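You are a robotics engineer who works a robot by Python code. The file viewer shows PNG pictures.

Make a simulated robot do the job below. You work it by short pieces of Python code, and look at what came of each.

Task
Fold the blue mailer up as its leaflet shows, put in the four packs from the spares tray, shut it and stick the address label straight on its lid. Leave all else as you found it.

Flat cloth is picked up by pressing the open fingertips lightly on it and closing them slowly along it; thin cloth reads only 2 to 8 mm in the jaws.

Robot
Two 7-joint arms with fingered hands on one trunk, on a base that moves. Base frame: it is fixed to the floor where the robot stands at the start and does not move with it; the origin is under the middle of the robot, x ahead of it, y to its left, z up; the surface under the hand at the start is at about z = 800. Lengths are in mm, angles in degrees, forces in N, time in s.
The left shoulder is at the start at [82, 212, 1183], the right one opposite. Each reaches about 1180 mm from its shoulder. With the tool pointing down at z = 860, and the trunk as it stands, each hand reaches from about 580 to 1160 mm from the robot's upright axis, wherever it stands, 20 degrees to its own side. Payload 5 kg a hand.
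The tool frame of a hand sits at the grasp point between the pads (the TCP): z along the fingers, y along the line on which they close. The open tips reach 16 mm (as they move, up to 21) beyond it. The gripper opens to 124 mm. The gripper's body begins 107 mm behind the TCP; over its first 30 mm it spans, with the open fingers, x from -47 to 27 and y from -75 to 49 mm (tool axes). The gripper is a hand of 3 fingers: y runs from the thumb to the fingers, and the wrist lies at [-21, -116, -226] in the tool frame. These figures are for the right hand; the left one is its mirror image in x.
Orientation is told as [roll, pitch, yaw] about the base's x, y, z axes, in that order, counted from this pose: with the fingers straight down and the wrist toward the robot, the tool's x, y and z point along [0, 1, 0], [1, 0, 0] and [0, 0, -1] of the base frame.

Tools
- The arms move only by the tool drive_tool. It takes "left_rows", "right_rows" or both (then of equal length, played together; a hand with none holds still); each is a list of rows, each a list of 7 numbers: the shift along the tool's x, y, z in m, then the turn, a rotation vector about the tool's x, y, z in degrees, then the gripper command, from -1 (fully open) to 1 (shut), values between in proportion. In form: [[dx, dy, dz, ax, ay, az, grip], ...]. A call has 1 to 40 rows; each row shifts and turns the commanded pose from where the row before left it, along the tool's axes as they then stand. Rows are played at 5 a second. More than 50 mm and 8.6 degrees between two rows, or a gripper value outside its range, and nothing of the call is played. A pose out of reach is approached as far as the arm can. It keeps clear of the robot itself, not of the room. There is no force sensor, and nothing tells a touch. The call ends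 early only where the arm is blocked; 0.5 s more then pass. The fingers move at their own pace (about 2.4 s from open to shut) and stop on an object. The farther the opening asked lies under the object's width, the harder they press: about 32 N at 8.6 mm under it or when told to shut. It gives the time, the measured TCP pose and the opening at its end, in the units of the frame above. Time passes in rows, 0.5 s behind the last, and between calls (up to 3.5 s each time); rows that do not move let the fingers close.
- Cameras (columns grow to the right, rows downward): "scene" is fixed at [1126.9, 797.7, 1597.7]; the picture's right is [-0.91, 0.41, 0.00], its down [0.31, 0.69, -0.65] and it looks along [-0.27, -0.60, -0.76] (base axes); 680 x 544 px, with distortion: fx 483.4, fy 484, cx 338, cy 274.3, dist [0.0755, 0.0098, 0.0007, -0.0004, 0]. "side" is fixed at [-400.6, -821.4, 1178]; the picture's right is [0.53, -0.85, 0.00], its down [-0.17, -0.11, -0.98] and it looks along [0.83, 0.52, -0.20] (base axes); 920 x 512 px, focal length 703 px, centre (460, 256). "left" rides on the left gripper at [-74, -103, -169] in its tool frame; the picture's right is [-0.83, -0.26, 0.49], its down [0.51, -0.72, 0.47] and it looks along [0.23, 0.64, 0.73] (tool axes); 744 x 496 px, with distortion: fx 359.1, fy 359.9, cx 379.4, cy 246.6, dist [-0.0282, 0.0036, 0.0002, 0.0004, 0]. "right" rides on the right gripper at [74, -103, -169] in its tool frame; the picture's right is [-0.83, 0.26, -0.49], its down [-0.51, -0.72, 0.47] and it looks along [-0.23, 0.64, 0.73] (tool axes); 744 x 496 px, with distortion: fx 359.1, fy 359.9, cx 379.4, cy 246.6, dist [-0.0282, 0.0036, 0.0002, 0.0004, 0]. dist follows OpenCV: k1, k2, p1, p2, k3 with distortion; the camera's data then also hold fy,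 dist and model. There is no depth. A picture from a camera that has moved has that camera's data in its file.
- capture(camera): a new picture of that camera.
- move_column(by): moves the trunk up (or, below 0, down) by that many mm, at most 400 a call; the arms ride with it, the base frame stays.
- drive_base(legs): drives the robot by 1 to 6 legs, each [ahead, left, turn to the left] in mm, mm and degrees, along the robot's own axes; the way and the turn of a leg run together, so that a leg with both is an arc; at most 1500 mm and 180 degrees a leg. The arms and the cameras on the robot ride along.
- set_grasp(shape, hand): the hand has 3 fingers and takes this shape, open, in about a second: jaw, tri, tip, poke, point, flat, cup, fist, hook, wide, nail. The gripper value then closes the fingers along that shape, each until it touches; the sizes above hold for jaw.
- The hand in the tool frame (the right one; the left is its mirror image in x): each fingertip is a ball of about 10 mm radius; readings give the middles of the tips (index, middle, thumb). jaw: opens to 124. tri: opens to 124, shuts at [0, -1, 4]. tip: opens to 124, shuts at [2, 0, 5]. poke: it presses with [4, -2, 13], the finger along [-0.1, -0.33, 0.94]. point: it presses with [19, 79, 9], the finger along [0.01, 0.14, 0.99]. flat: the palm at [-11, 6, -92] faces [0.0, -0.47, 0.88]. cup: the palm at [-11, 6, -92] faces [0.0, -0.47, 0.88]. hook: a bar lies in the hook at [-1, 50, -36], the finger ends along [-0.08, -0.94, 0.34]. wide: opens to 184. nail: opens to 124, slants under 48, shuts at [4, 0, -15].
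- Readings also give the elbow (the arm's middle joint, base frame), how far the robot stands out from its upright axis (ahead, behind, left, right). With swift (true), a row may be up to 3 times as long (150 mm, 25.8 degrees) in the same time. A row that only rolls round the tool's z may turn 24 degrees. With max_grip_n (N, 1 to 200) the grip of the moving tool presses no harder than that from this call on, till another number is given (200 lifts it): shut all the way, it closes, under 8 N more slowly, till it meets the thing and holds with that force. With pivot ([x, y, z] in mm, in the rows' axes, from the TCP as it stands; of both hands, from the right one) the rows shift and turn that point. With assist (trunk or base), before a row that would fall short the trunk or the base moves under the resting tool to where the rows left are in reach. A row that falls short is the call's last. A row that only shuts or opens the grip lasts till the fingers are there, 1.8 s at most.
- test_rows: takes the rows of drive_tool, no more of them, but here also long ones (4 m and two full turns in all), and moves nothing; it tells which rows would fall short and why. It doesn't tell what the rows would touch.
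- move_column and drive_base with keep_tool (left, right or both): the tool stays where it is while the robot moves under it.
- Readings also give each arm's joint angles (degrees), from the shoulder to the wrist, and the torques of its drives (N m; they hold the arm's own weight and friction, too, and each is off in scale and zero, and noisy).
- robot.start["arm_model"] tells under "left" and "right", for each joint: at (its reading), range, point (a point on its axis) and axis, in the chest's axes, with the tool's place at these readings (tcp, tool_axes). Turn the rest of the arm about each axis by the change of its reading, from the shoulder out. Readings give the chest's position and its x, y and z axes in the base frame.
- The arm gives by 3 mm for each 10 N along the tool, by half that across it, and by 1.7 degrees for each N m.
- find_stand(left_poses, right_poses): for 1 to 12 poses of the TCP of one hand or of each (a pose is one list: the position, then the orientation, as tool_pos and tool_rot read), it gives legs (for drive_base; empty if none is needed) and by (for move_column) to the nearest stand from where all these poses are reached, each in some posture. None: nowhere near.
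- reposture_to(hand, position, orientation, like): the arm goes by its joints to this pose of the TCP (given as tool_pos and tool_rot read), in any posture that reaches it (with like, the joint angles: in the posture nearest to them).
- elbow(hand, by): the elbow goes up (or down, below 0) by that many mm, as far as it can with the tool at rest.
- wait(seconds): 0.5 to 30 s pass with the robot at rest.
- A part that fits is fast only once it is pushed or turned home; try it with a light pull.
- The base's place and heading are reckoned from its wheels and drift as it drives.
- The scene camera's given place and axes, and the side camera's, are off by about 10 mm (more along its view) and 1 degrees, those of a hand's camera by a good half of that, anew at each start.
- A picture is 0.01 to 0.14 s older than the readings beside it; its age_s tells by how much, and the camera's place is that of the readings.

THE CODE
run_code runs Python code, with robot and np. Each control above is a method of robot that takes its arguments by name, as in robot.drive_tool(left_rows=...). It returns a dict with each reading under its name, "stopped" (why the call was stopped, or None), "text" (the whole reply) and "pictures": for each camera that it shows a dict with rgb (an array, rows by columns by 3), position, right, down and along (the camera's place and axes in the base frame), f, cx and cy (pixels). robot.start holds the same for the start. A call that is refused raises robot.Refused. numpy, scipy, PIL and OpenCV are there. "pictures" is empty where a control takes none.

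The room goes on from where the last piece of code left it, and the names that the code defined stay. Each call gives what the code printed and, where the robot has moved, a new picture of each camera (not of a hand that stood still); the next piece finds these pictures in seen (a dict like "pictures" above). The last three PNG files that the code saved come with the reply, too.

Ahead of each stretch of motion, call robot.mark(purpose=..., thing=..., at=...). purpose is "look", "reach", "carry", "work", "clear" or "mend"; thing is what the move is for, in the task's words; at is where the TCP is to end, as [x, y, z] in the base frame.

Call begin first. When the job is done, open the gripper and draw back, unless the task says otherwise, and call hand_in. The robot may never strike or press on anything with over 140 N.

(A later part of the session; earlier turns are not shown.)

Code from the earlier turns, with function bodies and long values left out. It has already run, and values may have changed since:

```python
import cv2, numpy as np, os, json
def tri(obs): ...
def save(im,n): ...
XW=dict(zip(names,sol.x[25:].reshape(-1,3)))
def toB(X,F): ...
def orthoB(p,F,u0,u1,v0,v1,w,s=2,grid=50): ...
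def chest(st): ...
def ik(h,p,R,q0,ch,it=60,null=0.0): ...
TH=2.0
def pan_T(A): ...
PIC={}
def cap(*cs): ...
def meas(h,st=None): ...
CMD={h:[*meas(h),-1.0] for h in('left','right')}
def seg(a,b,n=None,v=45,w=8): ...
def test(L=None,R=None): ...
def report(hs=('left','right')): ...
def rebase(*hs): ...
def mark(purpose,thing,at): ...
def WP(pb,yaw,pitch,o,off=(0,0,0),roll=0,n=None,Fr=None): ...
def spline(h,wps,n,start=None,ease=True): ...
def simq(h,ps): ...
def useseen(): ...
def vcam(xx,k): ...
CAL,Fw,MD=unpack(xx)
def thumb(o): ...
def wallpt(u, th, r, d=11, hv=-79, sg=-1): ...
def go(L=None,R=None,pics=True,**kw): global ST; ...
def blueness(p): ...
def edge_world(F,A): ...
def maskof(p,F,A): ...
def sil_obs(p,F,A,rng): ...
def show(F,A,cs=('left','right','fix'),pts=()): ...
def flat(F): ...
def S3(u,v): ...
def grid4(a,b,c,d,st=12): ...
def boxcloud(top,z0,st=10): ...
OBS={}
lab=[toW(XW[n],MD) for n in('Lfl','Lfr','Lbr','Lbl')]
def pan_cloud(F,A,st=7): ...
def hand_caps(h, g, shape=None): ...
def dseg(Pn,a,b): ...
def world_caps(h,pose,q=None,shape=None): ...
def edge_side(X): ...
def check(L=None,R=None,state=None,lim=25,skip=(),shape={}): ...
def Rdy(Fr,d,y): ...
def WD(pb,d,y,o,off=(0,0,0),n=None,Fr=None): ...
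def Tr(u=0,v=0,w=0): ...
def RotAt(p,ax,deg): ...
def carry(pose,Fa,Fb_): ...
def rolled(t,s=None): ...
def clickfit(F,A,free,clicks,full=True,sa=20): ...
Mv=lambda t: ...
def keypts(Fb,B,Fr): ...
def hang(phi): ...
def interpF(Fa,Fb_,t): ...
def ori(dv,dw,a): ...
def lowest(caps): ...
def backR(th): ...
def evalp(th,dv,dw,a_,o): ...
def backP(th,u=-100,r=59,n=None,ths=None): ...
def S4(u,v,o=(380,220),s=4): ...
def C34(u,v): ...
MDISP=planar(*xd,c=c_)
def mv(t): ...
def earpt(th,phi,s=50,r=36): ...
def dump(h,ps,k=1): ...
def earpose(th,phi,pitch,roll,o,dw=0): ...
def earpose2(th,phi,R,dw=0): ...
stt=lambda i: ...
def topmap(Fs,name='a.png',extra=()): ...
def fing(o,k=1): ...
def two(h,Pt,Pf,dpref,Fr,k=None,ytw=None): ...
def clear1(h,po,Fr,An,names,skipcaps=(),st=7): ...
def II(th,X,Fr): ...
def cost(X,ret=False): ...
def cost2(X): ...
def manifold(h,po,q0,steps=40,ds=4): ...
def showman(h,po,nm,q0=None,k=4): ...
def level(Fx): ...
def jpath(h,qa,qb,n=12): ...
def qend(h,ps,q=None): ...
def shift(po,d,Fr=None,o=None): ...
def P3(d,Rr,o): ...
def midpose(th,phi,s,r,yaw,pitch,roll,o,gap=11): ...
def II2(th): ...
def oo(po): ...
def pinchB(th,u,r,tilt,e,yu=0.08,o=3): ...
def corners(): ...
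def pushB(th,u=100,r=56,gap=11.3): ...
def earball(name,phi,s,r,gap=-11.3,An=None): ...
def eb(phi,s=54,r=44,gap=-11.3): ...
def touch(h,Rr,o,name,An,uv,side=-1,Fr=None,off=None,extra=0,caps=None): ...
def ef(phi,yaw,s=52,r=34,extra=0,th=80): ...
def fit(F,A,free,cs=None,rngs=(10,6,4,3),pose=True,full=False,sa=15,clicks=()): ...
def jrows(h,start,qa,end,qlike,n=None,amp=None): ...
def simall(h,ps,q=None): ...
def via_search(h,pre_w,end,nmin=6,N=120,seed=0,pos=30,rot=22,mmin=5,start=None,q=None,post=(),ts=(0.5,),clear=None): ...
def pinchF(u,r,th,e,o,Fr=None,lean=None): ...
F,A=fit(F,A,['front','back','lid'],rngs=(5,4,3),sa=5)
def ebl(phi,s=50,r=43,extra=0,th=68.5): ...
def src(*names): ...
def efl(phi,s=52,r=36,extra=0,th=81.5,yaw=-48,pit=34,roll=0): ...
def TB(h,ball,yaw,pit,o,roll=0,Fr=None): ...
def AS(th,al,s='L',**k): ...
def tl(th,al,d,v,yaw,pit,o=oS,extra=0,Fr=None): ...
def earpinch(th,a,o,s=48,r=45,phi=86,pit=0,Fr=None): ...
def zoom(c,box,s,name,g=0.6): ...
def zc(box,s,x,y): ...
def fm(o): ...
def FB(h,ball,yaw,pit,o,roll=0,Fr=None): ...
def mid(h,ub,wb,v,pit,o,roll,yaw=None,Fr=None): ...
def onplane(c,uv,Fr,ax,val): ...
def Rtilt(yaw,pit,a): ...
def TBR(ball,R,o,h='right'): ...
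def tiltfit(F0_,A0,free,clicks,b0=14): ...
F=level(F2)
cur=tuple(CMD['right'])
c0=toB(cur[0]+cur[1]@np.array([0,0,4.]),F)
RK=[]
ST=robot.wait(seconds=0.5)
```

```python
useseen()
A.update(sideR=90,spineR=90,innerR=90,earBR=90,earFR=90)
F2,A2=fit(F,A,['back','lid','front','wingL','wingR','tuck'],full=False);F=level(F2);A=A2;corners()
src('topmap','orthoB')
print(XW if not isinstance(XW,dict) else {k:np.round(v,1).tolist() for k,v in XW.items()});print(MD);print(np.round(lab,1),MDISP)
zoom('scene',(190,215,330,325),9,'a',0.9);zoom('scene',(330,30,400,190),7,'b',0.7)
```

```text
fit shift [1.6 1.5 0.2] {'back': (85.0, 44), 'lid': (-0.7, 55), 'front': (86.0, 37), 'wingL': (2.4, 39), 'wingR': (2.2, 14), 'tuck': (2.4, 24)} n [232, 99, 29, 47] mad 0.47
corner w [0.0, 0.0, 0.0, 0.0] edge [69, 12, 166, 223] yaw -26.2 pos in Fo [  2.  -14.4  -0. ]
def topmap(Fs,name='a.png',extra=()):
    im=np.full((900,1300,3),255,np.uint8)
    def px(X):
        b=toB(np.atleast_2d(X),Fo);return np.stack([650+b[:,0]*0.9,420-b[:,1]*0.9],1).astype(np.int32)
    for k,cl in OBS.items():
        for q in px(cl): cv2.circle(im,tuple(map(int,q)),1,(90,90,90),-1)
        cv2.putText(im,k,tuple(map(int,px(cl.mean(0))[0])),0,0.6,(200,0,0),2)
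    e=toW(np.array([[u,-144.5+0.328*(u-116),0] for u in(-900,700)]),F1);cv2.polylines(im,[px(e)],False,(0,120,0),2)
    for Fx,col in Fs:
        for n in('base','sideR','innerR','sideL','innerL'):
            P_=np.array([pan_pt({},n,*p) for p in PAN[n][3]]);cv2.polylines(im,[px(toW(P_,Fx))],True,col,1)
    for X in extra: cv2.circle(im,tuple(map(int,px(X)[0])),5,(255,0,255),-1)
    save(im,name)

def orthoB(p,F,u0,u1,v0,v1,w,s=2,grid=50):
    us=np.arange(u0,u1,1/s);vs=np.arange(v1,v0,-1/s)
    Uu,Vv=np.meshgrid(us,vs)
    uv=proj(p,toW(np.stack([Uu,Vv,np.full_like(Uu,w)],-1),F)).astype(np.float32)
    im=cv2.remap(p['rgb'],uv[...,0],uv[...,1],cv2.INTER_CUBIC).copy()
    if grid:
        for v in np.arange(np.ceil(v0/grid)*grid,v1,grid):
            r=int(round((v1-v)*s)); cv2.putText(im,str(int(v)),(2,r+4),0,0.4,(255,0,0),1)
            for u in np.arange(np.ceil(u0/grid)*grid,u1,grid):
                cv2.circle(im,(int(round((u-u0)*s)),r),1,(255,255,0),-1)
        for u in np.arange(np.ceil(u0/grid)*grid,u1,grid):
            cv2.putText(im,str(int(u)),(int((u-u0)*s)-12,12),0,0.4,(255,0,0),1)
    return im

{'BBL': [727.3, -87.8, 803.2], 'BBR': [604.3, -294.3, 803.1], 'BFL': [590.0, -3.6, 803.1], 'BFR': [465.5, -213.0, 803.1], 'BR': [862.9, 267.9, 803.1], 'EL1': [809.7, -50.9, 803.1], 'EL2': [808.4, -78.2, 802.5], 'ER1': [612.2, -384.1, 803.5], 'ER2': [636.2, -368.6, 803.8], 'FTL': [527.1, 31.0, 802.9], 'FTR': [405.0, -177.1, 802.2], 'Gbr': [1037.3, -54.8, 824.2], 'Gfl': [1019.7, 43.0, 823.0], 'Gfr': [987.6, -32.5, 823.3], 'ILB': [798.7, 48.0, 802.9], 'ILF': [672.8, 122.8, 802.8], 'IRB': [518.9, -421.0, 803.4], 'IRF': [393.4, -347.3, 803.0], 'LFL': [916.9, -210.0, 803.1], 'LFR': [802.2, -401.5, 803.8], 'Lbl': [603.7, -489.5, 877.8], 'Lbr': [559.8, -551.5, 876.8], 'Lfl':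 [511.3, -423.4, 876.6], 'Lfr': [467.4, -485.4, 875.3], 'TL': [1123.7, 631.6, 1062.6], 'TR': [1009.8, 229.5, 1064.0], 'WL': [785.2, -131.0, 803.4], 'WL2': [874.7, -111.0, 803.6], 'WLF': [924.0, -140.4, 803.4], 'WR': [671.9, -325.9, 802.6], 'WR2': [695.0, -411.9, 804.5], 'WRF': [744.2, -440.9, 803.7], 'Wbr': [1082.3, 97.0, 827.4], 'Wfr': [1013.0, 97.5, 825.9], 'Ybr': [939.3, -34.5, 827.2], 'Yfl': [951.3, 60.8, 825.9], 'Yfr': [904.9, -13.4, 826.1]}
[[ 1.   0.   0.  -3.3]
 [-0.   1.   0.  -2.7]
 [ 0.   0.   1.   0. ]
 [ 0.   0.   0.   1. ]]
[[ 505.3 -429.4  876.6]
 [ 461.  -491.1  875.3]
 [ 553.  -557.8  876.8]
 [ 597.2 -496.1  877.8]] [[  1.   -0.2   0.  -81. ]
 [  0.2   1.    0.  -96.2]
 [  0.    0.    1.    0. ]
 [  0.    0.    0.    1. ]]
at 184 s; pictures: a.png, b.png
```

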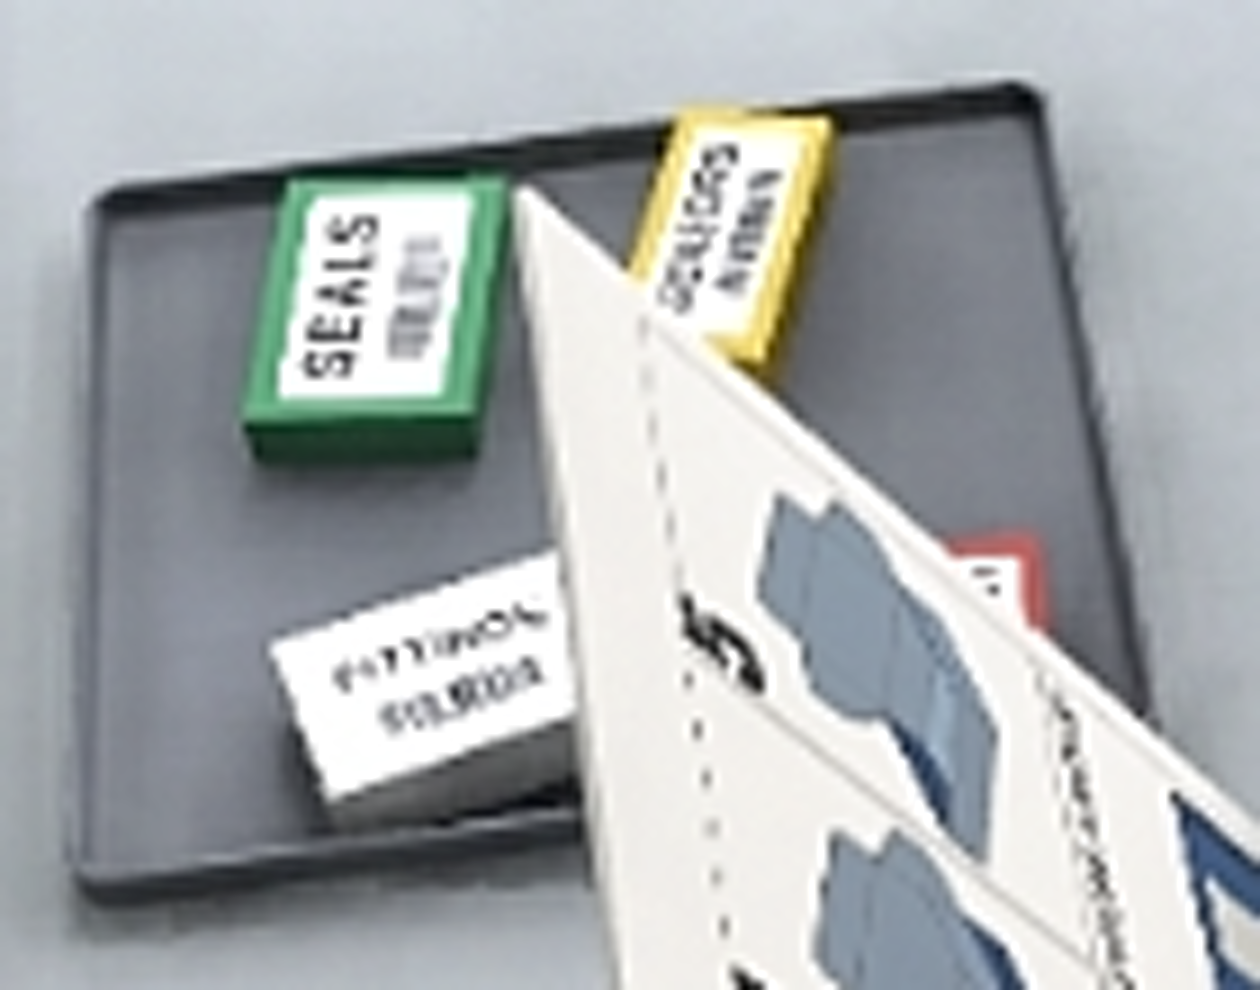

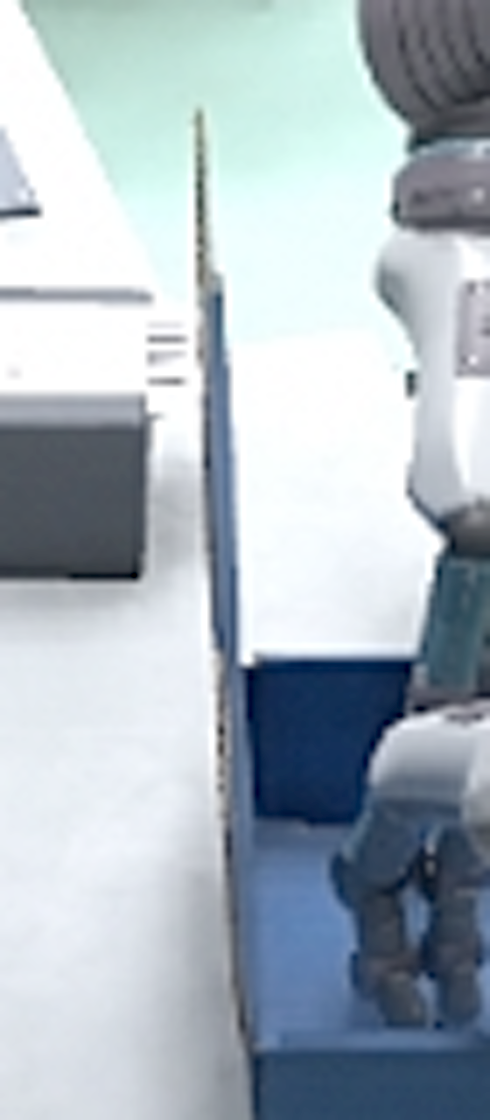

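```python
def wingball(s_,phi,s,r,An,gap=-11.3):
    An=dict(An,**{'wing'+s_:phi});su=1 if s_=='R' else -1
    return (pan_T(An)['wing'+s_]@[su*(111.5+s),151.5+r,TH/2+gap,1])[:3]
def lidpt(u,r,An,gap=10.8): return (pan_T(An)['lid']@[u,151.5+r,TH/2+gap,1])[:3]
def tuckpt(u,r,An,gap=0): return (pan_T(An)['tuck']@[u,306+r,TH/2+gap,1])[:3]
print(wingball('R',0,50,95,A),lidpt(97,135,A))
def iks(h,po,seeds):
    out=[]
    for q0 in seeds:
        q,e,m,el=ik(h,po[0],po[1],np.array(q0,float),chest(ST),it=120)
        if e<2: out.append((round(m),np.round(q).tolist()))
    return sorted(out,reverse=True)[:2] or round(e)
for dv in(0,40):
    Fx=F@Tr(0,dv,0)
    for h,sg in(('right',1),('left',-1)):
        for yaw,pit in[(108,42),(108,30),(72,42)]:
            b=wingball('R' if sg>0 else 'L',0 if yaw>100 else 50,50,95,A)
            po=TB(h,b,sg*yaw,pit,66,Fr=Fx);print(dv,h,yaw,pit,iks(h,po,[ST[h+'_joint angles'],[85,50,-60,80,140,-70,-90],[100,40,-90,70,-40,60,90],[60,60,-30,80,140,-70,-90]]))
    for lam,phi,pit in[(35,0,65),(35,40,90),(35,75,95)]:
        An=dict(A,back=88,lid=lam+2,tuck=phi);po=WP(tuckpt(20,45,An),0,pit,0,off=(0,0,3),Fr=Fx)
        print(dv,'tuck',pit,toB(po[0]+po[1]@[-21,-116,-226],Fx),iks('right',po,[ST['right_joint angles'],[113,45,-101,133,30,-77,88],[60,45,-60,120,0,30,0],[60,45,-60,120,120,30,-90]]))
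```

```text
[161.5 105.9 166.7] [ 97.   87.8 208.6]
0 right 108 42 [(27, [109.0, 37.0, -79.0, 63.0, -21.0, 88.0, 90.0]), (18, [100.0, 34.0, -60.0, 63.0, 146.0, -92.0, -83.0])]
0 right 108 30 [(31, [114.0, 38.0, -83.0, 68.0, -30.0, 84.0, 93.0]), (26, [104.0, 35.0, -64.0, 68.0, 137.0, -89.0, -80.0])]
0 right 72 42 [(46, [104.0, 57.0, -77.0, 98.0, -27.0, 39.0, 103.0]), (39, [81.0, 49.0, -43.0, 98.0, 125.0, -50.0, -57.0])]
0 left 108 42 [(38, [107.0, 48.0, -77.0, 75.0, -21.0, 77.0, 92.0]), (29, [87.0, 40.0, -41.0, 75.0, 135.0, -86.0, -73.0])]
0 left 108 30 [(41, [112.0, 48.0, -83.0, 79.0, -30.0, 74.0, 97.0]), (31, [93.0, 42.0, -49.0, 79.0, 129.0, -84.0, -71.0])]
0 left 72 42 [(37, [103.0, 66.0, -78.0, 107.0, -28.0, 27.0, 107.0]), (37, [76.0, 58.0, -42.0, 107.0, 123.0, -38.0, -52.0])]
0 tuck 65 [  41.  -289.5  228.5] [(3, [113.0, 38.0, -108.0, 141.0, -33.0, -102.0, 97.0]), (3, [64.0, 33.0, -59.0, 141.0, 137.0, 75.0, -116.0])]
0 tuck 90 [  41.  -279.6   95.7] [(14, [46.0, 32.0, -55.0, 130.0, 90.0, 56.0, -90.0]), (14, [17.0, -7.0, -20.0, 130.0, 18.0, 10.0, -34.0])]
0 tuck 95 [  41.  -267.4   49.1] [(19, [44.0, 31.0, -54.0, 125.0, 78.0, 57.0, -79.0]), (19, [19.0, -2.0, -22.0, 125.0, 20.0, 22.0, -34.0])]
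40 right 108 42 [(21, [110.0, 31.0, -79.0, 51.0, -22.0, 94.0, 88.0]), (18, [103.0, 29.0, -61.0, 51.0, 145.0, -97.0, -86.0])]
40 right 108 30 [(26, [114.0, 32.0, -83.0, 57.0, -30.0, 89.0, 90.0]), (23, [108.0, 31.0, -69.0, 57.0, 140.0, -92.0, -85.0])]
40 right 72 42 [(53, [105.0, 53.0, -77.0, 91.0, -27.0, 41.0, 103.0]), (39, [83.0, 45.0, -44.0, 91.0, 125.0, -53.0, -59.0])]
40 left 108 42 [(34, [108.0, 43.0, -77.0, 66.0, -21.0, 81.0, 91.0]), (26, [92.0, 37.0, -45.0, 66.0, 136.0, -89.0, -77.0])]
40 left 108 30 [(37, [113.0, 44.0, -82.0, 70.0, -30.0, 78.0, 95.0]), (27, [102.0, 41.0, -63.0, 70.0, 137.0, -83.0, -78.0])]
40 left 72 42 [(44, [103.0, 62.0, -78.0, 100.0, -28.0, 30.0, 106.0]), (42, [78.0, 54.0, -42.0, 100.0, 122.0, -42.0, -53.0])]
40 tuck 65 [  41.  -289.5  228.5] [(8, [113.0, 38.0, -106.0, 136.0, -31.0, -97.0, 98.0]), (8, [66.0, 33.0, -58.0, 136.0, 139.0, 73.0, -114.0])]
40 tuck 90 [  41.  -279.6   95.7] [(18, [49.0, 30.0, -53.0, 126.0, 92.0, 55.0, -88.0]), (15, [22.0, -8.0, -18.0, 126.0, 18.0, 9.0, -34.0])]
40 tuck 95 [  41.  -267.4   49.1] [(24, [47.0, 29.0, -53.0, 120.0, 79.0, 55.0, -77.0]), (20, [23.0, -3.0, -20.0, 120.0, 21.0, 21.0, -34.0])]
at 184 s; pictures: none, as the robot has not moved
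```

```python
XM={k:(MD@np.r_[v,1])[:3] for k,v in XW.items()}
for k in('Gbr','Gfl','Gfr','Wbr','Wfr','Ybr','Yfl','Yfr','TR'): print(k,toB(XM[k],F))
print('leaflet cloud',toB(OBS['leaflet'],F).max(0),toB(OBS['leaflet'],F).min(0));L_=toB(OBS['leaflet'],F);print(L_[np.argsort(-L_[:,0])[:5]])
save(orthoB(PIC['scene'],F,-520,-180,170,520,24,3),'a.png')
topmap([(F,(255,0,0))],'b.png')
print(toB(np.array(ST['left_elbow']),F),toB(np.array([-36,222,800.]),F))
```

```text
Gbr [-260.2  415.9   22.3]
Gfl [-340.4  357.4   21.1]
Gfr [-258.5  361.5   21.4]
Wbr [-416.4  390.2   25.5]
Wfr [-386.6  327.7   24. ]
Ybr [-235.7  318.9   25.3]
Yfl [-326.6  288.1   24. ]
Yfr [-239.7  278.7   24.2]
TR [-504.   267.2  262.1]
leaflet cloud [-477.8  325.9  262.1] [-933.1   47.9   -0.3]
[[-477.8  140.1    1.2]
 [-479.2  145.8   11.2]
 [-480.6  151.4   21.2]
 [-482.   157.1   31.3]
 [-483.4  162.8   41.3]]
[-549.1 -237.1  193.2] [ -44.4 -670.1   -1.9]
at 184 s; pictures: a.png, b.png
```

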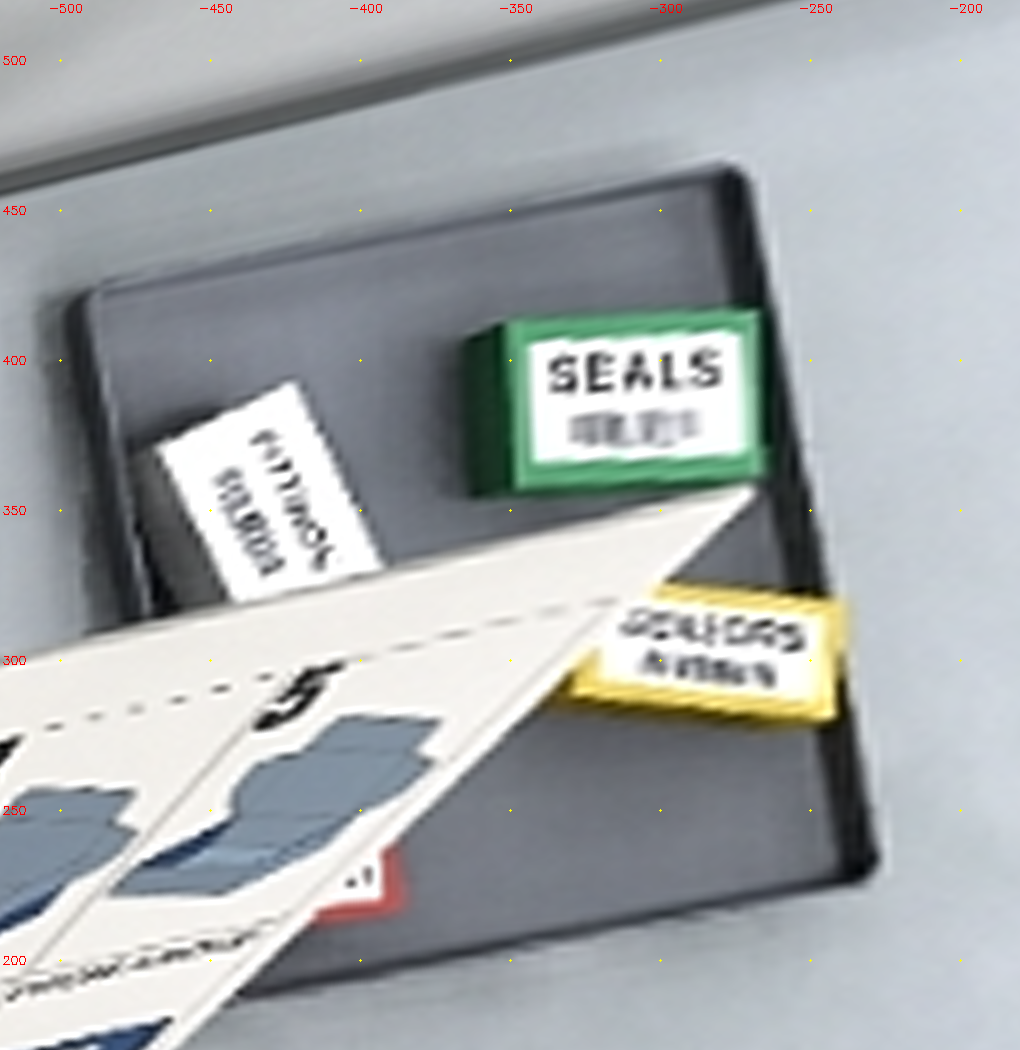

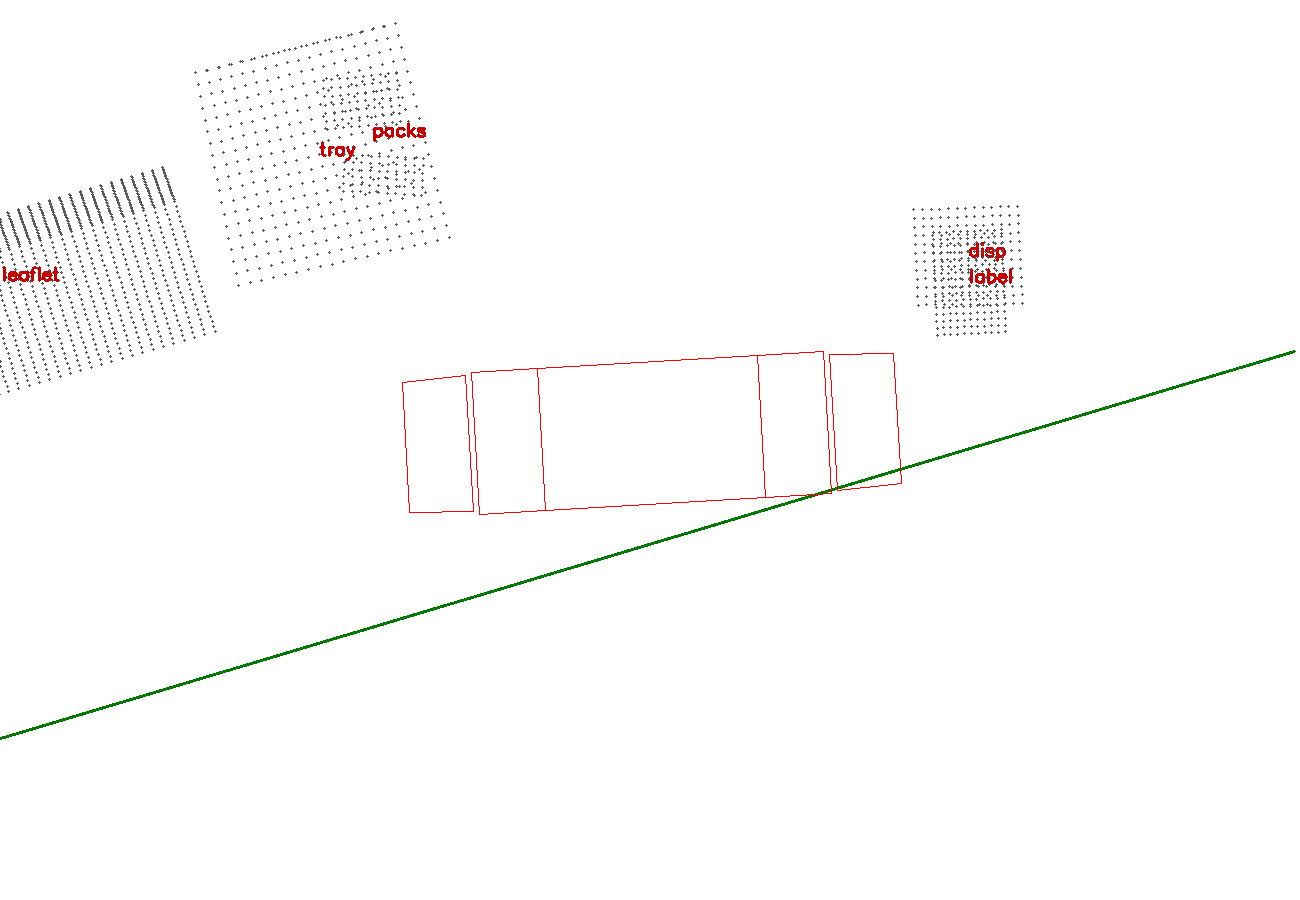

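```python
FT=F.copy()   # frame in which the packs are noted
def PW(x,yaw,pit,o,Fr=None,roll=0): return WP(x,yaw,pit,o,Fr=FT if Fr is None else Fr,roll=roll)
oY=58
preY=PW((-281,303,68),-6,2,oY)
cur=tuple(CMD['left'])
La=spline('left',[shift(cur,(0,0,50)),PW((-70,0,112),-56,2,34),PW((-200,10,125),-38,4,40),PW((-268,130,118),-18,5,52),PW((-281,270,92),-7,3,oY),preY],15)
Fn=F@Tr(0,40,0)
rc=tuple(CMD['right'])
Rs=[rc]*3+[shift(rc,(0,d,0.6)) for d in(8,22,35,40)]
Rs+=[shift(Rs[-1],(0,0,0),o=32)]
forkpre=TB('right',wingball('R',0,50,95,A)+[75,5,75],104,40,66,Fr=Fn)
Rw=spline('right',[shift(Rs[-1],(0,0,45)),WP((150,15,135),95,18,44,Fr=Fn,roll=-3),WP((215,60,215),100,32,60,Fr=Fn),forkpre],9,start=Rs[-1])
RRr=Rs+Rw
check(La,RRr,lambda i:(F@Tr(0,[0,0,0,8,22,35,40][min(i,6)],0),A),skip=('base','innerR','sideR','spineR','earBR','earFR'))
test(La,RRr);print(len(La),len(RRr),toB(forkpre[0],Fn))
```

```text
joints {'left': (19, 6, array([ 87.,  65., -56., 125.,  66., -62.,  22.])), 'right': (16, 16, array([110.,  33., -63.,  49., 147., -99., -83.]))} {'left': array([ 95.,  44., -58.,  78.,  50., -64.,  30.]), 'right': array([110.,  33., -63.,  49., 147., -99., -83.])}
17 rows: every row is in reach
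left fingertips at the last pose, as now bent (base frame): [[956.0, -16.0, 866.0], [969.0, 4.0, 866.0], [914.0, 20.0, 865.0]]
right fingertips at the last pose, as now bent (base frame): [[578.0, -350.0, 1078.0], [601.0, -355.0, 1080.0], [581.0, -371.0, 1066.0]]
17 17 [206.1 103.8 273.4]
at 184 s; pictures: scene, side
```

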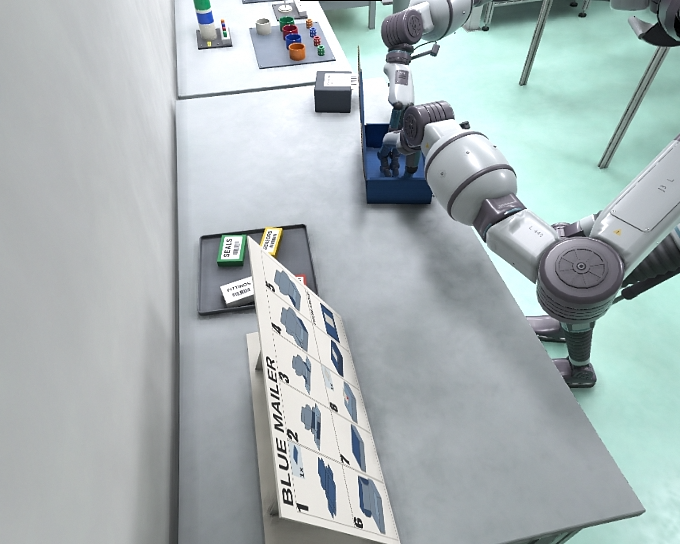

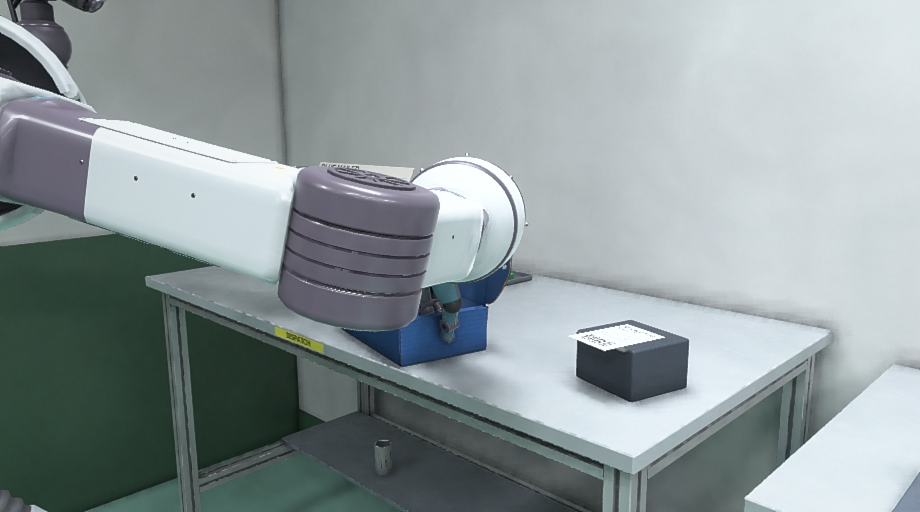

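```python
Rs=[rc]*3+[shift(rc,(0,d,0.6)) for d in(8,22,35,40)]
Rs+=[shift(Rs[-1],(0,0,0),o=32)]*5
Rw=spline('right',[shift(Rs[-1],(0,0,45)),WP((150,12,135),94,18,44,Fr=Fn,roll=-3),WP((225,40,205),98,32,66,Fr=Fn)],6,start=Rs[-1])
mark('reach','yellow pack (the right hand slides the mailer back from the edge)',preY[0])
go(La,Rs+Rw)
```

```text
t 188.9
left B [-279.8  298.6   68.7] err [ 1.2 -4.4  0.7] rot [ 0.   0.2 -0.1] open 55.6 q [94.2, 44.1, -57.5, 79.6, 49.8, -64.3, 30.3] elbow [-526. -209.  235.]
   tips [[-266.9, 335.9, 65.0], [-292.2, 338.2, 65.3], [-284.0, 259.7, 64.1]] tool [[-8.9, 38.3, 5.0], [16.5, 37.9, 4.8], [0.0, -39.3, 3.2]] tq [40.71, 4.07, 15.12, 1.98, -0.42, 1.61, -0.84]
right B [225.3  79.6 205.5] err [ 0.3 -0.4  0.5] rot [0.1 0.  0.1] open 63.6 q [101.5, 46.8, -62.3, 72.9, 141.3, -85.2, -79.2] elbow [ 528. -299.  282.]
   tips [[188.2, 65.7, 222.4], [185.4, 88.0, 223.2], [260.3, 84.0, 180.3]] tool [[8.6, 41.7, 6.1], [-13.9, 41.8, 5.3], [0.6, -43.3, 2.7]] tq [39.49, 7.05, 16.84, 5.38, 1.8, 0.34, 0.36]
at 189 s; pictures: scene, right, left, side
```

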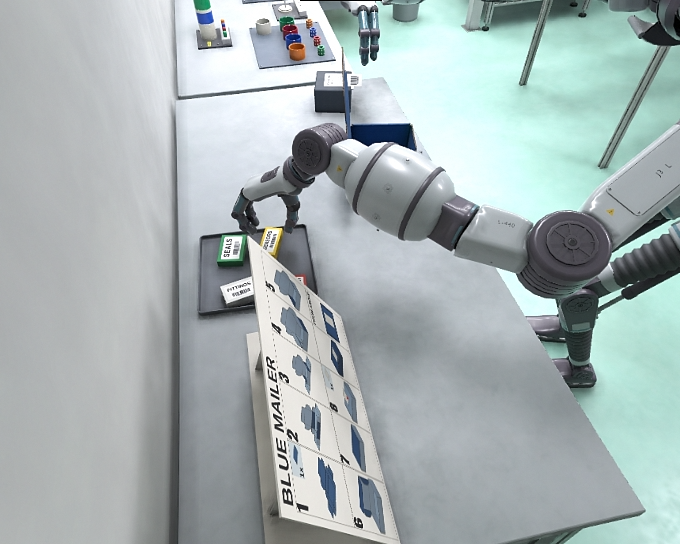

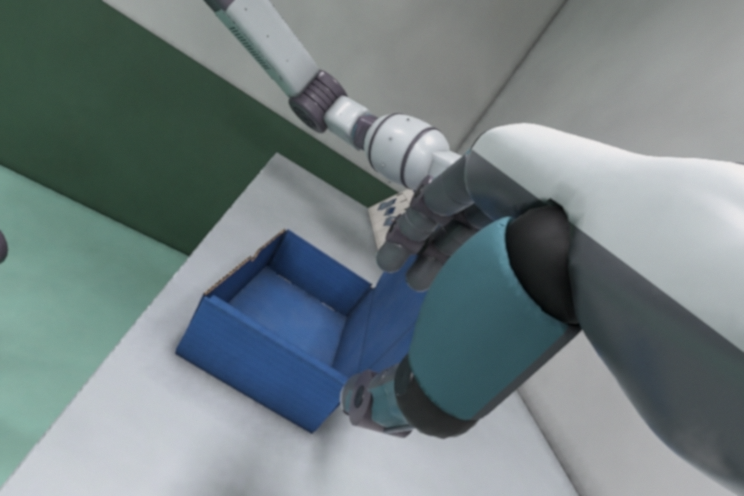

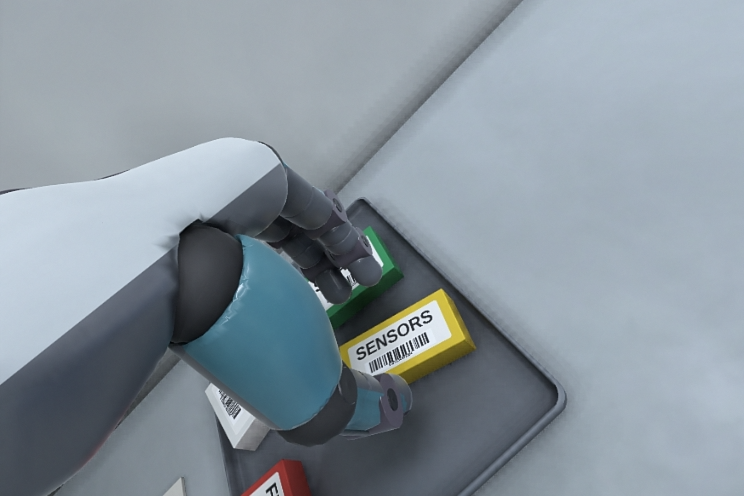

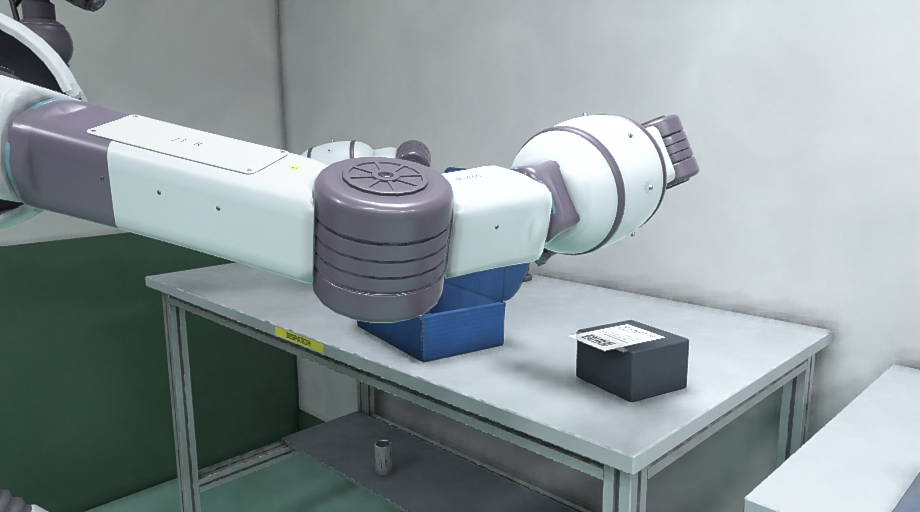

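```python
useseen()
cl=[('right','sideR',123,-79.5,np.array([176,352.])),('right','sideR',123,79.5,np.array([313,433.])),('right','front',119,-151,np.array([203,294.])),('right','front',-119,-151,np.array([285,230.])),('side','sideR',123,-79.5,np.array([423,361.])),('side','sideR',123,79.5,np.array([504,345.]))]
F2,A2=clickfit(Fn,A,['front'],cl,full=False)
F2,A2=fit(F2,A2,['back','lid','front'],full=False);F=level(F2);A.update(back=A2['back'],lid=A2['lid'],front=A2['front']);corners()
show(F,A,cs=('right',))
zoom('left',(190,200,510,496),3.6,'b',0.8)
save(orthoB(PIC['left'],FT,-480,-200,200,460,24,3.5,20),'c.png')
```

```text
click [-5.6 -2.6  0.  -0.  -0.   1. ] {'front': np.float64(84.5)} [0.7 0.9 0.3 0.6 1.7 2.3]
fit shift [ 1.7 -1.1  0.7] {'back': (86.4, 10), 'lid': (-2.5, 27), 'front': (87.6, 69)} n [155, 123, 118] mad 0.61
corner w [0.0, 0.0, 0.0, 0.0] edge [101, 52, 206, 256] yaw -24.5 pos in Fo [-4.  21.7 -0. ]
at 189 s; pictures: a.png, b.png, c.png
```

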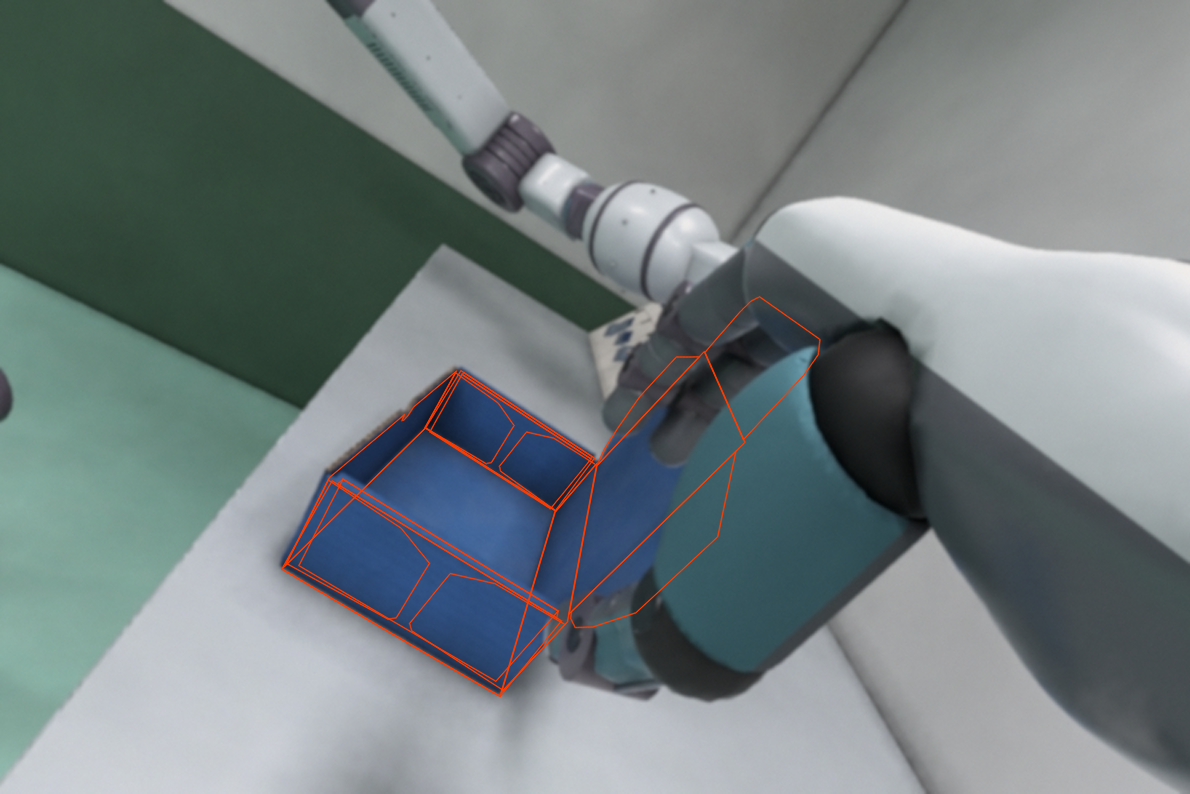

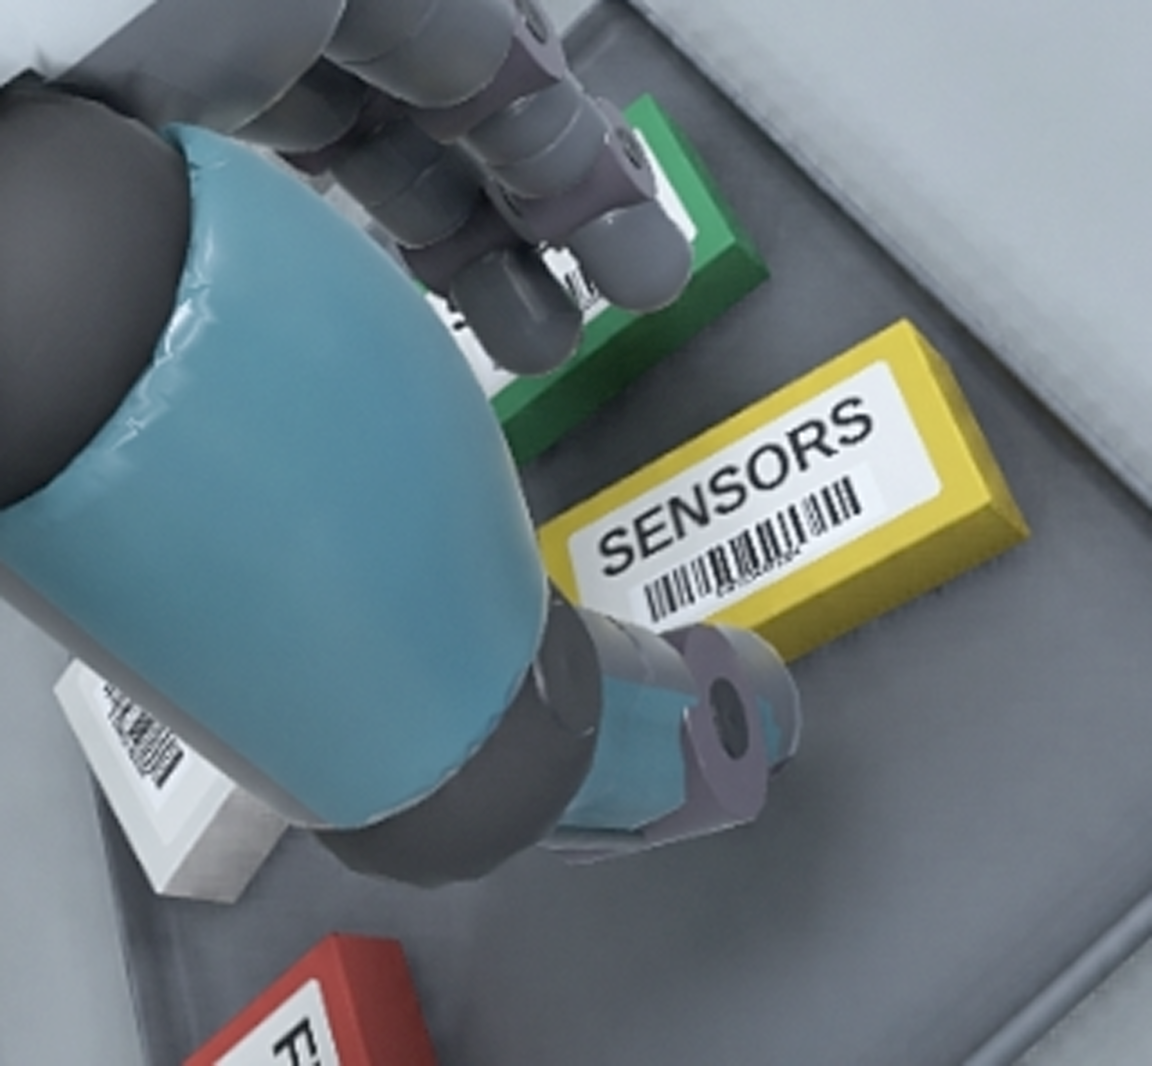

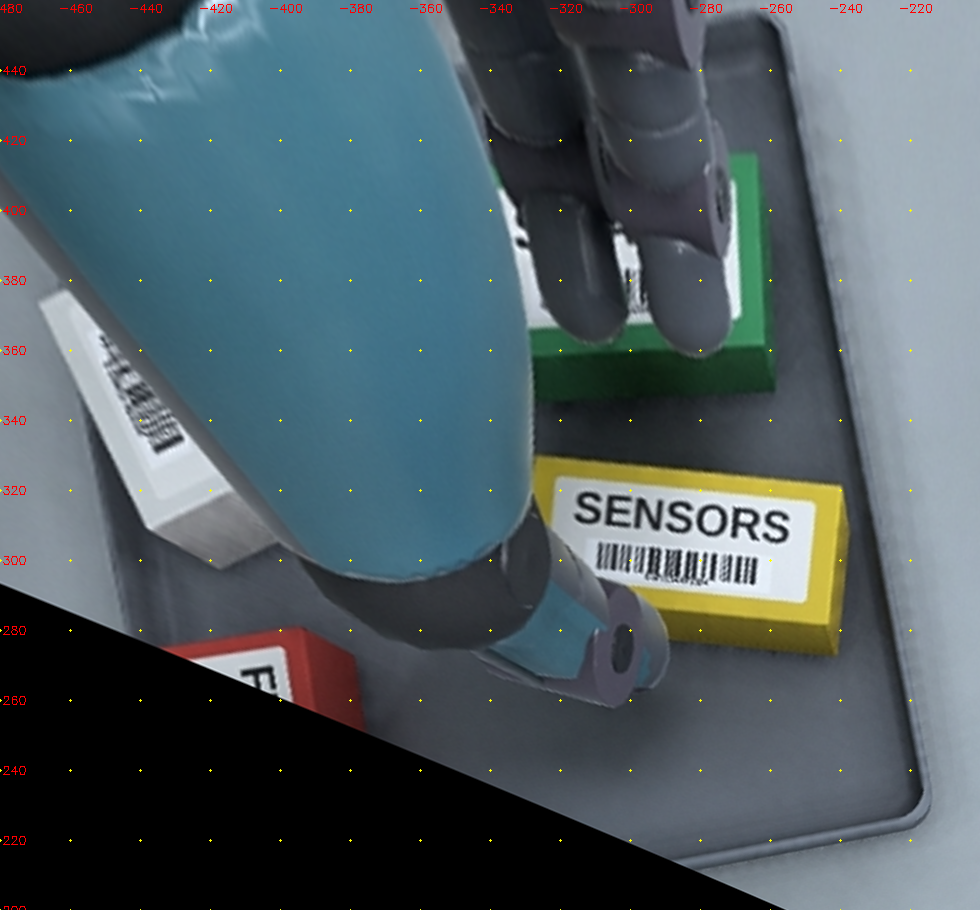

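```python
def edgeh(c,top,bot,w0=3,Fr=None):
    Fr=FT if Fr is None else Fr
    b=onplane(c,bot,Fr,2,w0);hs=np.arange(5,60,0.25);d=[np.linalg.norm(onplane(c,top,Fr,2,h_)[:2]-b[:2]) for h_ in hs];return np.round(b,1),hs[np.argmin(d)],round(min(d),1)
Z=lambda x,y: zc((190,200),3.6,x,y)
print('Y',edgeh('left',Z(990,503),Z(1029,535)));print('G',edgeh('left',Z(742,238),Z(770,273)));print('W',edgeh('left',Z(160,893),Z(233,903)));print('R',edgeh('left',Z(335,934),Z(400,939)))
for nm,p,h_ in[('Ybr',(905,319),23.5),('Yfr',(990,503),23.5),('Yb',(540,530),23.5),('Gbr',(648,94),25),('Gfr',(742,238),25),('Wfl',(160,893),33),('Wbl',(55,690),33),('Rbr',(335,934),31),('Rb',(187,1064),31)]: print(nm,np.round(onplane('left',Z(*p),FT,2,h_),1))
S=lambda x,y: zc((190,215),9,x,y)
for nm,a_,b_ in[('Ybr',Z(905,319),S(680,107)),('Yfr',Z(990,503),S(832,115)),('Gbr',Z(648,94),S(287,180)),('Gfr',Z(742,238),S(505,175)),('Wbl',Z(55,690),S(330,803))]:
    X,e=tri([(PIC['left'],a_),(PIC['scene'],b_)]);print(nm,toB(X,FT),e)
for nm,p,h_ in[('Gfl',(475,416),25),('Gbl',(245,417),25),('Yfl',(768,362),23.5),('Wbr',(268,645),33),('Wbl',(330,803),33),('Rfr',(1035,533),31),('Rf',(1045,625),31),('Rr',(950,548),31)]: print(nm,np.round(onplane('scene',S(*p),FT,2,h_),1))
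```

```text
Y (array([-243.7,  281.9,    3. ]), np.float64(23.0), np.float64(0.4))
G (array([-262.7,  365.4,    3. ]), np.float64(18.25), np.float64(1.4))
W (array([-437.7,  308.8,    3. ]), np.float64(23.5), np.float64(0.2))
R (array([-395. ,  281.7,    3. ]), np.float64(21.75), np.float64(0.4))
Ybr [-239.8  321.3   23.5]
Yfr [-244.   281.5   23.5]
Yb [-326.7  329.6   23.5]
Gbr [-263.7  414.2   25. ]
Gfr [-260.   360.1   25. ]
Wfl [-427.5  303.3   33. ]
Wbl [-457.4  364.5   33. ]
Rbr [-387.2  277.1   31. ]
Rb [-425.6  271.3   31. ]
Ybr [-239.6  319.8   25.3] [array([0.1, 0.4]), array([-0.1, -0.1])]
Yfr [-243.6  279.7   26.8] [array([0.2, 0.4]), array([-0.1, -0.1])]
Gbr [-264.6  418.3   21.2] [array([0. , 0.1]), array([-0., -0.])]
Gfr [-260.9  363.1   20.8] [array([0.2, 0.5]), array([-0.1, -0.1])]
Wbl [-468.2  371.6   23.8] [array([0.2, 1. ]), array([-0.4, -0.2])]
Gfl [-350.2  356.2   25. ]
Gbl [-351.4  411.9   25. ]
Yfl [-329.4  287.1   23.5]
Wbr [-430.2  390.2   33. ]
Wbl [-475.9  367.8   33. ]
Rfr [-391.3  216.3   31. ]
Rf [-419.8  212.    31. ]
Rr [-396.4  236.    31. ]
at 189 s; pictures: none, as the robot has not moved
```

```python
gY=PW((-286,309.5,20),-5.5,1,oY)
Lg=seg(tuple(CMD['left']),gY,3)+[(gY[0],gY[1],1.)]
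mark('reach','yellow pack (SENSORS)',gY[0])
go(Lg,None,max_grip_n=16);print(toB(meas('left')[0],FT))
```

```text
t 191.2
left B [-272.7  279.3   20.5] err [ 1.1 -2.2  0.5] rot [ 0.3  0.1 -0.3] open 34.0 q [91.7, 42.4, -57.6, 75.5, 48.7, -60.9, 29.1] elbow [-521. -228.  216.]
   tips [[-260.5, 302.3, 16.6], [-284.5, 305.7, 15.9], [-277.4, 248.1, 15.6]] tool [[-9.1, 24.3, 4.4], [15.2, 24.5, 5.2], [0.6, -31.7, 4.2]] tq [40.74, 4.05, 14.55, 1.99, -0.39, 1.44, -0.76]
right B [230.5  36.4 205.3] err [ 0.4 -0.3  0.3] rot [0.1 0.  0.1] open 63.6 q [101.5, 46.8, -62.3, 72.9, 141.3, -85.2, -79.2] elbow [ 521. -351.  282.]
   tips [[193.1, 23.6, 222.2], [190.9, 46.0, 223.0], [265.6, 39.8, 180.1]] tool [[8.6, 41.7, 6.1], [-13.9, 41.8, 5.3], [0.6, -43.3, 2.7]] tq [40.02, 6.78, 17.01, 5.38, 1.85, 0.29, 0.4]
[-284.8  307.3   20.5]
at 191 s; pictures: scene, left, side
```

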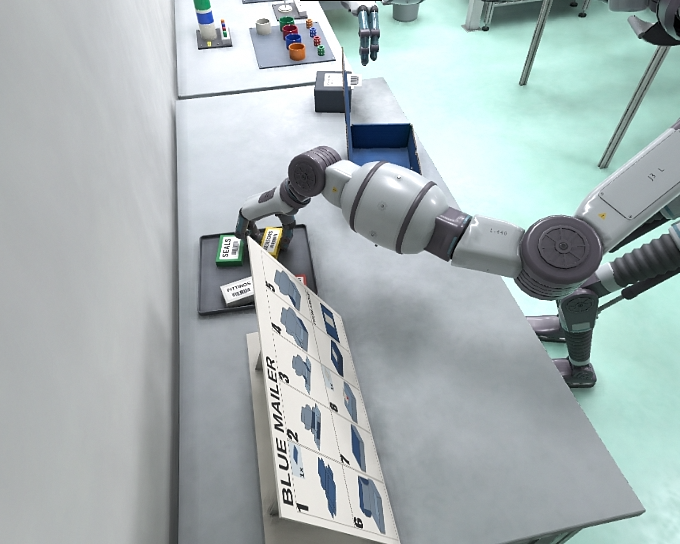

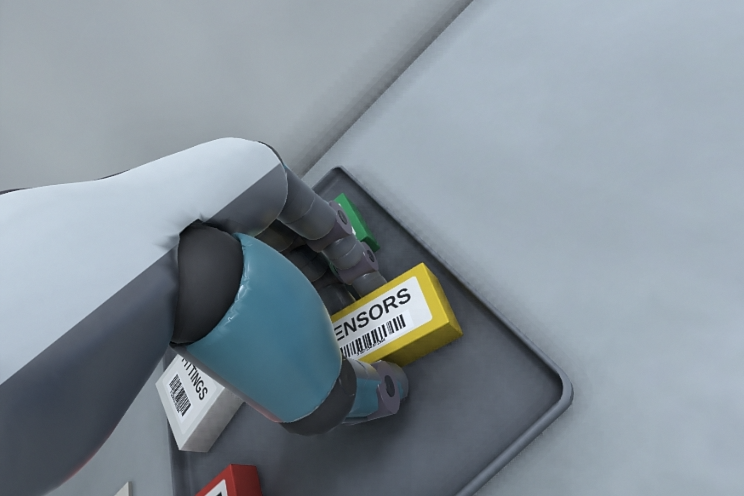

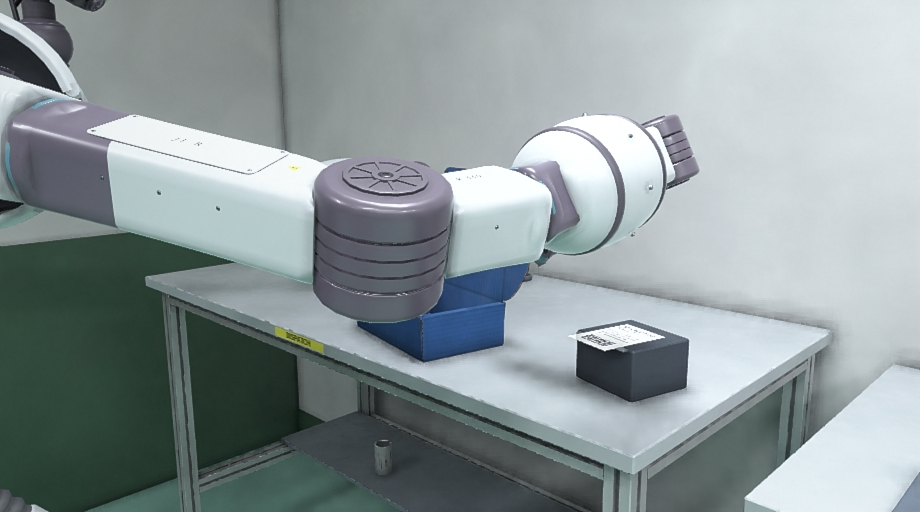

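```python
def G1(po): return (po[0],po[1],1.)
def carry_path(g,place,yaw0,yawp,n=20,lift=48):
    gb=toB(g[0],F)
    W=[shift(g,(0,0,lift)),WP((max(gb[0]-5,-330) if gb[0]>-330 else -320,min(gb[1]-90,150),112),yaw0*0.6+yawp*0.4-4,3,0),WP((-235,30,126),yawp-8,3,0),WP((-140,-10,128),yawp-4,2,0),WP((place[0]-22,place[1]-6,120),yawp,1,0),WP((place[0],place[1],place[2]+42),yawp,1,0),WP(place,yawp,1,0)]
    return spline('left',[G1(w) for w in W],n,start=G1(g))
def packcheck(ps,L_,Wd,Hh,dz):
    # pack corners against the box
    cl=pan_cloud(F,A,5);best={}
    g=np.array([[a,b,c] for a in np.linspace(-L_/2,L_/2,7) for b in np.linspace(-Wd/2,Wd/2,5) for c in(dz,dz-Hh)])
    from scipy.spatial import cKDTree
    for n in('front','back','innerL','sideL','innerR','wingL','lid','spineL'):
        t=cKDTree(cl[n]);d=[t.query(p+g@R.T)[0].min() for p,R,_ in ps];best[n]=(round(min(d)),int(np.argmin(d)))
    print(best)
Lc=carry_path(tuple(CMD['left']),(50,5,20),-7,0)
dump(0,Lc,2);check(Lc,None,(F,A),skip=('packs','tray'));packcheck(Lc,86,40,21,17.5);print(len(Lc))
```

```text
0 [-273.8  281.5   46.5] d [   0.    2. -100.] y [13. 99.  2.] g 1.0
2 [-275.8  269.5   82.6] d [   0.    3. -100.] y [13. 99.  3.] g 1.0
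4 [-283.1  194.3  104.2] d [   1.    4. -100.] y [14. 99.  4.] g 1.0
6 [-268.   115.8  117.5] d [   1.    5. -100.] y [14. 99.  5.] g 1.0
8 [-238.9   38.8  125.5] d [   1.    5. -100.] y [14. 99.  5.] g 1.0
10 [-172.6   -4.2  127.8] d [   0.    4. -100.] y [  9. 100.   4.] g 1.0
12 [-87.2 -12.7 127.4] d [   0.    3. -100.] y [  5. 100.   3.] g 1.0
14 [ -2.8  -6.3 123.8] d [   0.    2. -100.] y [  2. 100.   2.] g 1.0
16 [ 40.2   2.2 104. ] d [  -0.    2. -100.] y [ -0. 100.   2.] g 1.0
18 [50.   5.  43.1] d [  -0.    2. -100.] y [ -0. 100.   2.] g 1.0
  near ('left', 'idx', 'base') 5.4 row 19
  near ('left', 'idx', 'table') 6.8 row 19
  near ('left', 'mid', 'base') 5.6 row 19
  near ('left', 'mid', 'table') 6.8 row 19
  near ('left', 'thb', 'base') 5.3 row 19
  near ('left', 'thb', 'table') 6.4 row 19
  joints {'left': (11, 15, array([  94.,   28.,  -64.,  117.,   34., -104.,   75.]))} {'left': array([ 89.,  26., -70., 111.,  26., -97.,  77.]), 'right': array([102.,  47., -62.,  73., 141., -85., -79.])}
{'front': (60, 12), 'back': (54, 19), 'innerL': (35, 12), 'sideL': (35, 12), 'innerR': (23, 19), 'wingL': (36, 7), 'lid': (59, 17), 'spineL': (35, 12)}
20
at 191 s; pictures: none, as the robot has not moved
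```

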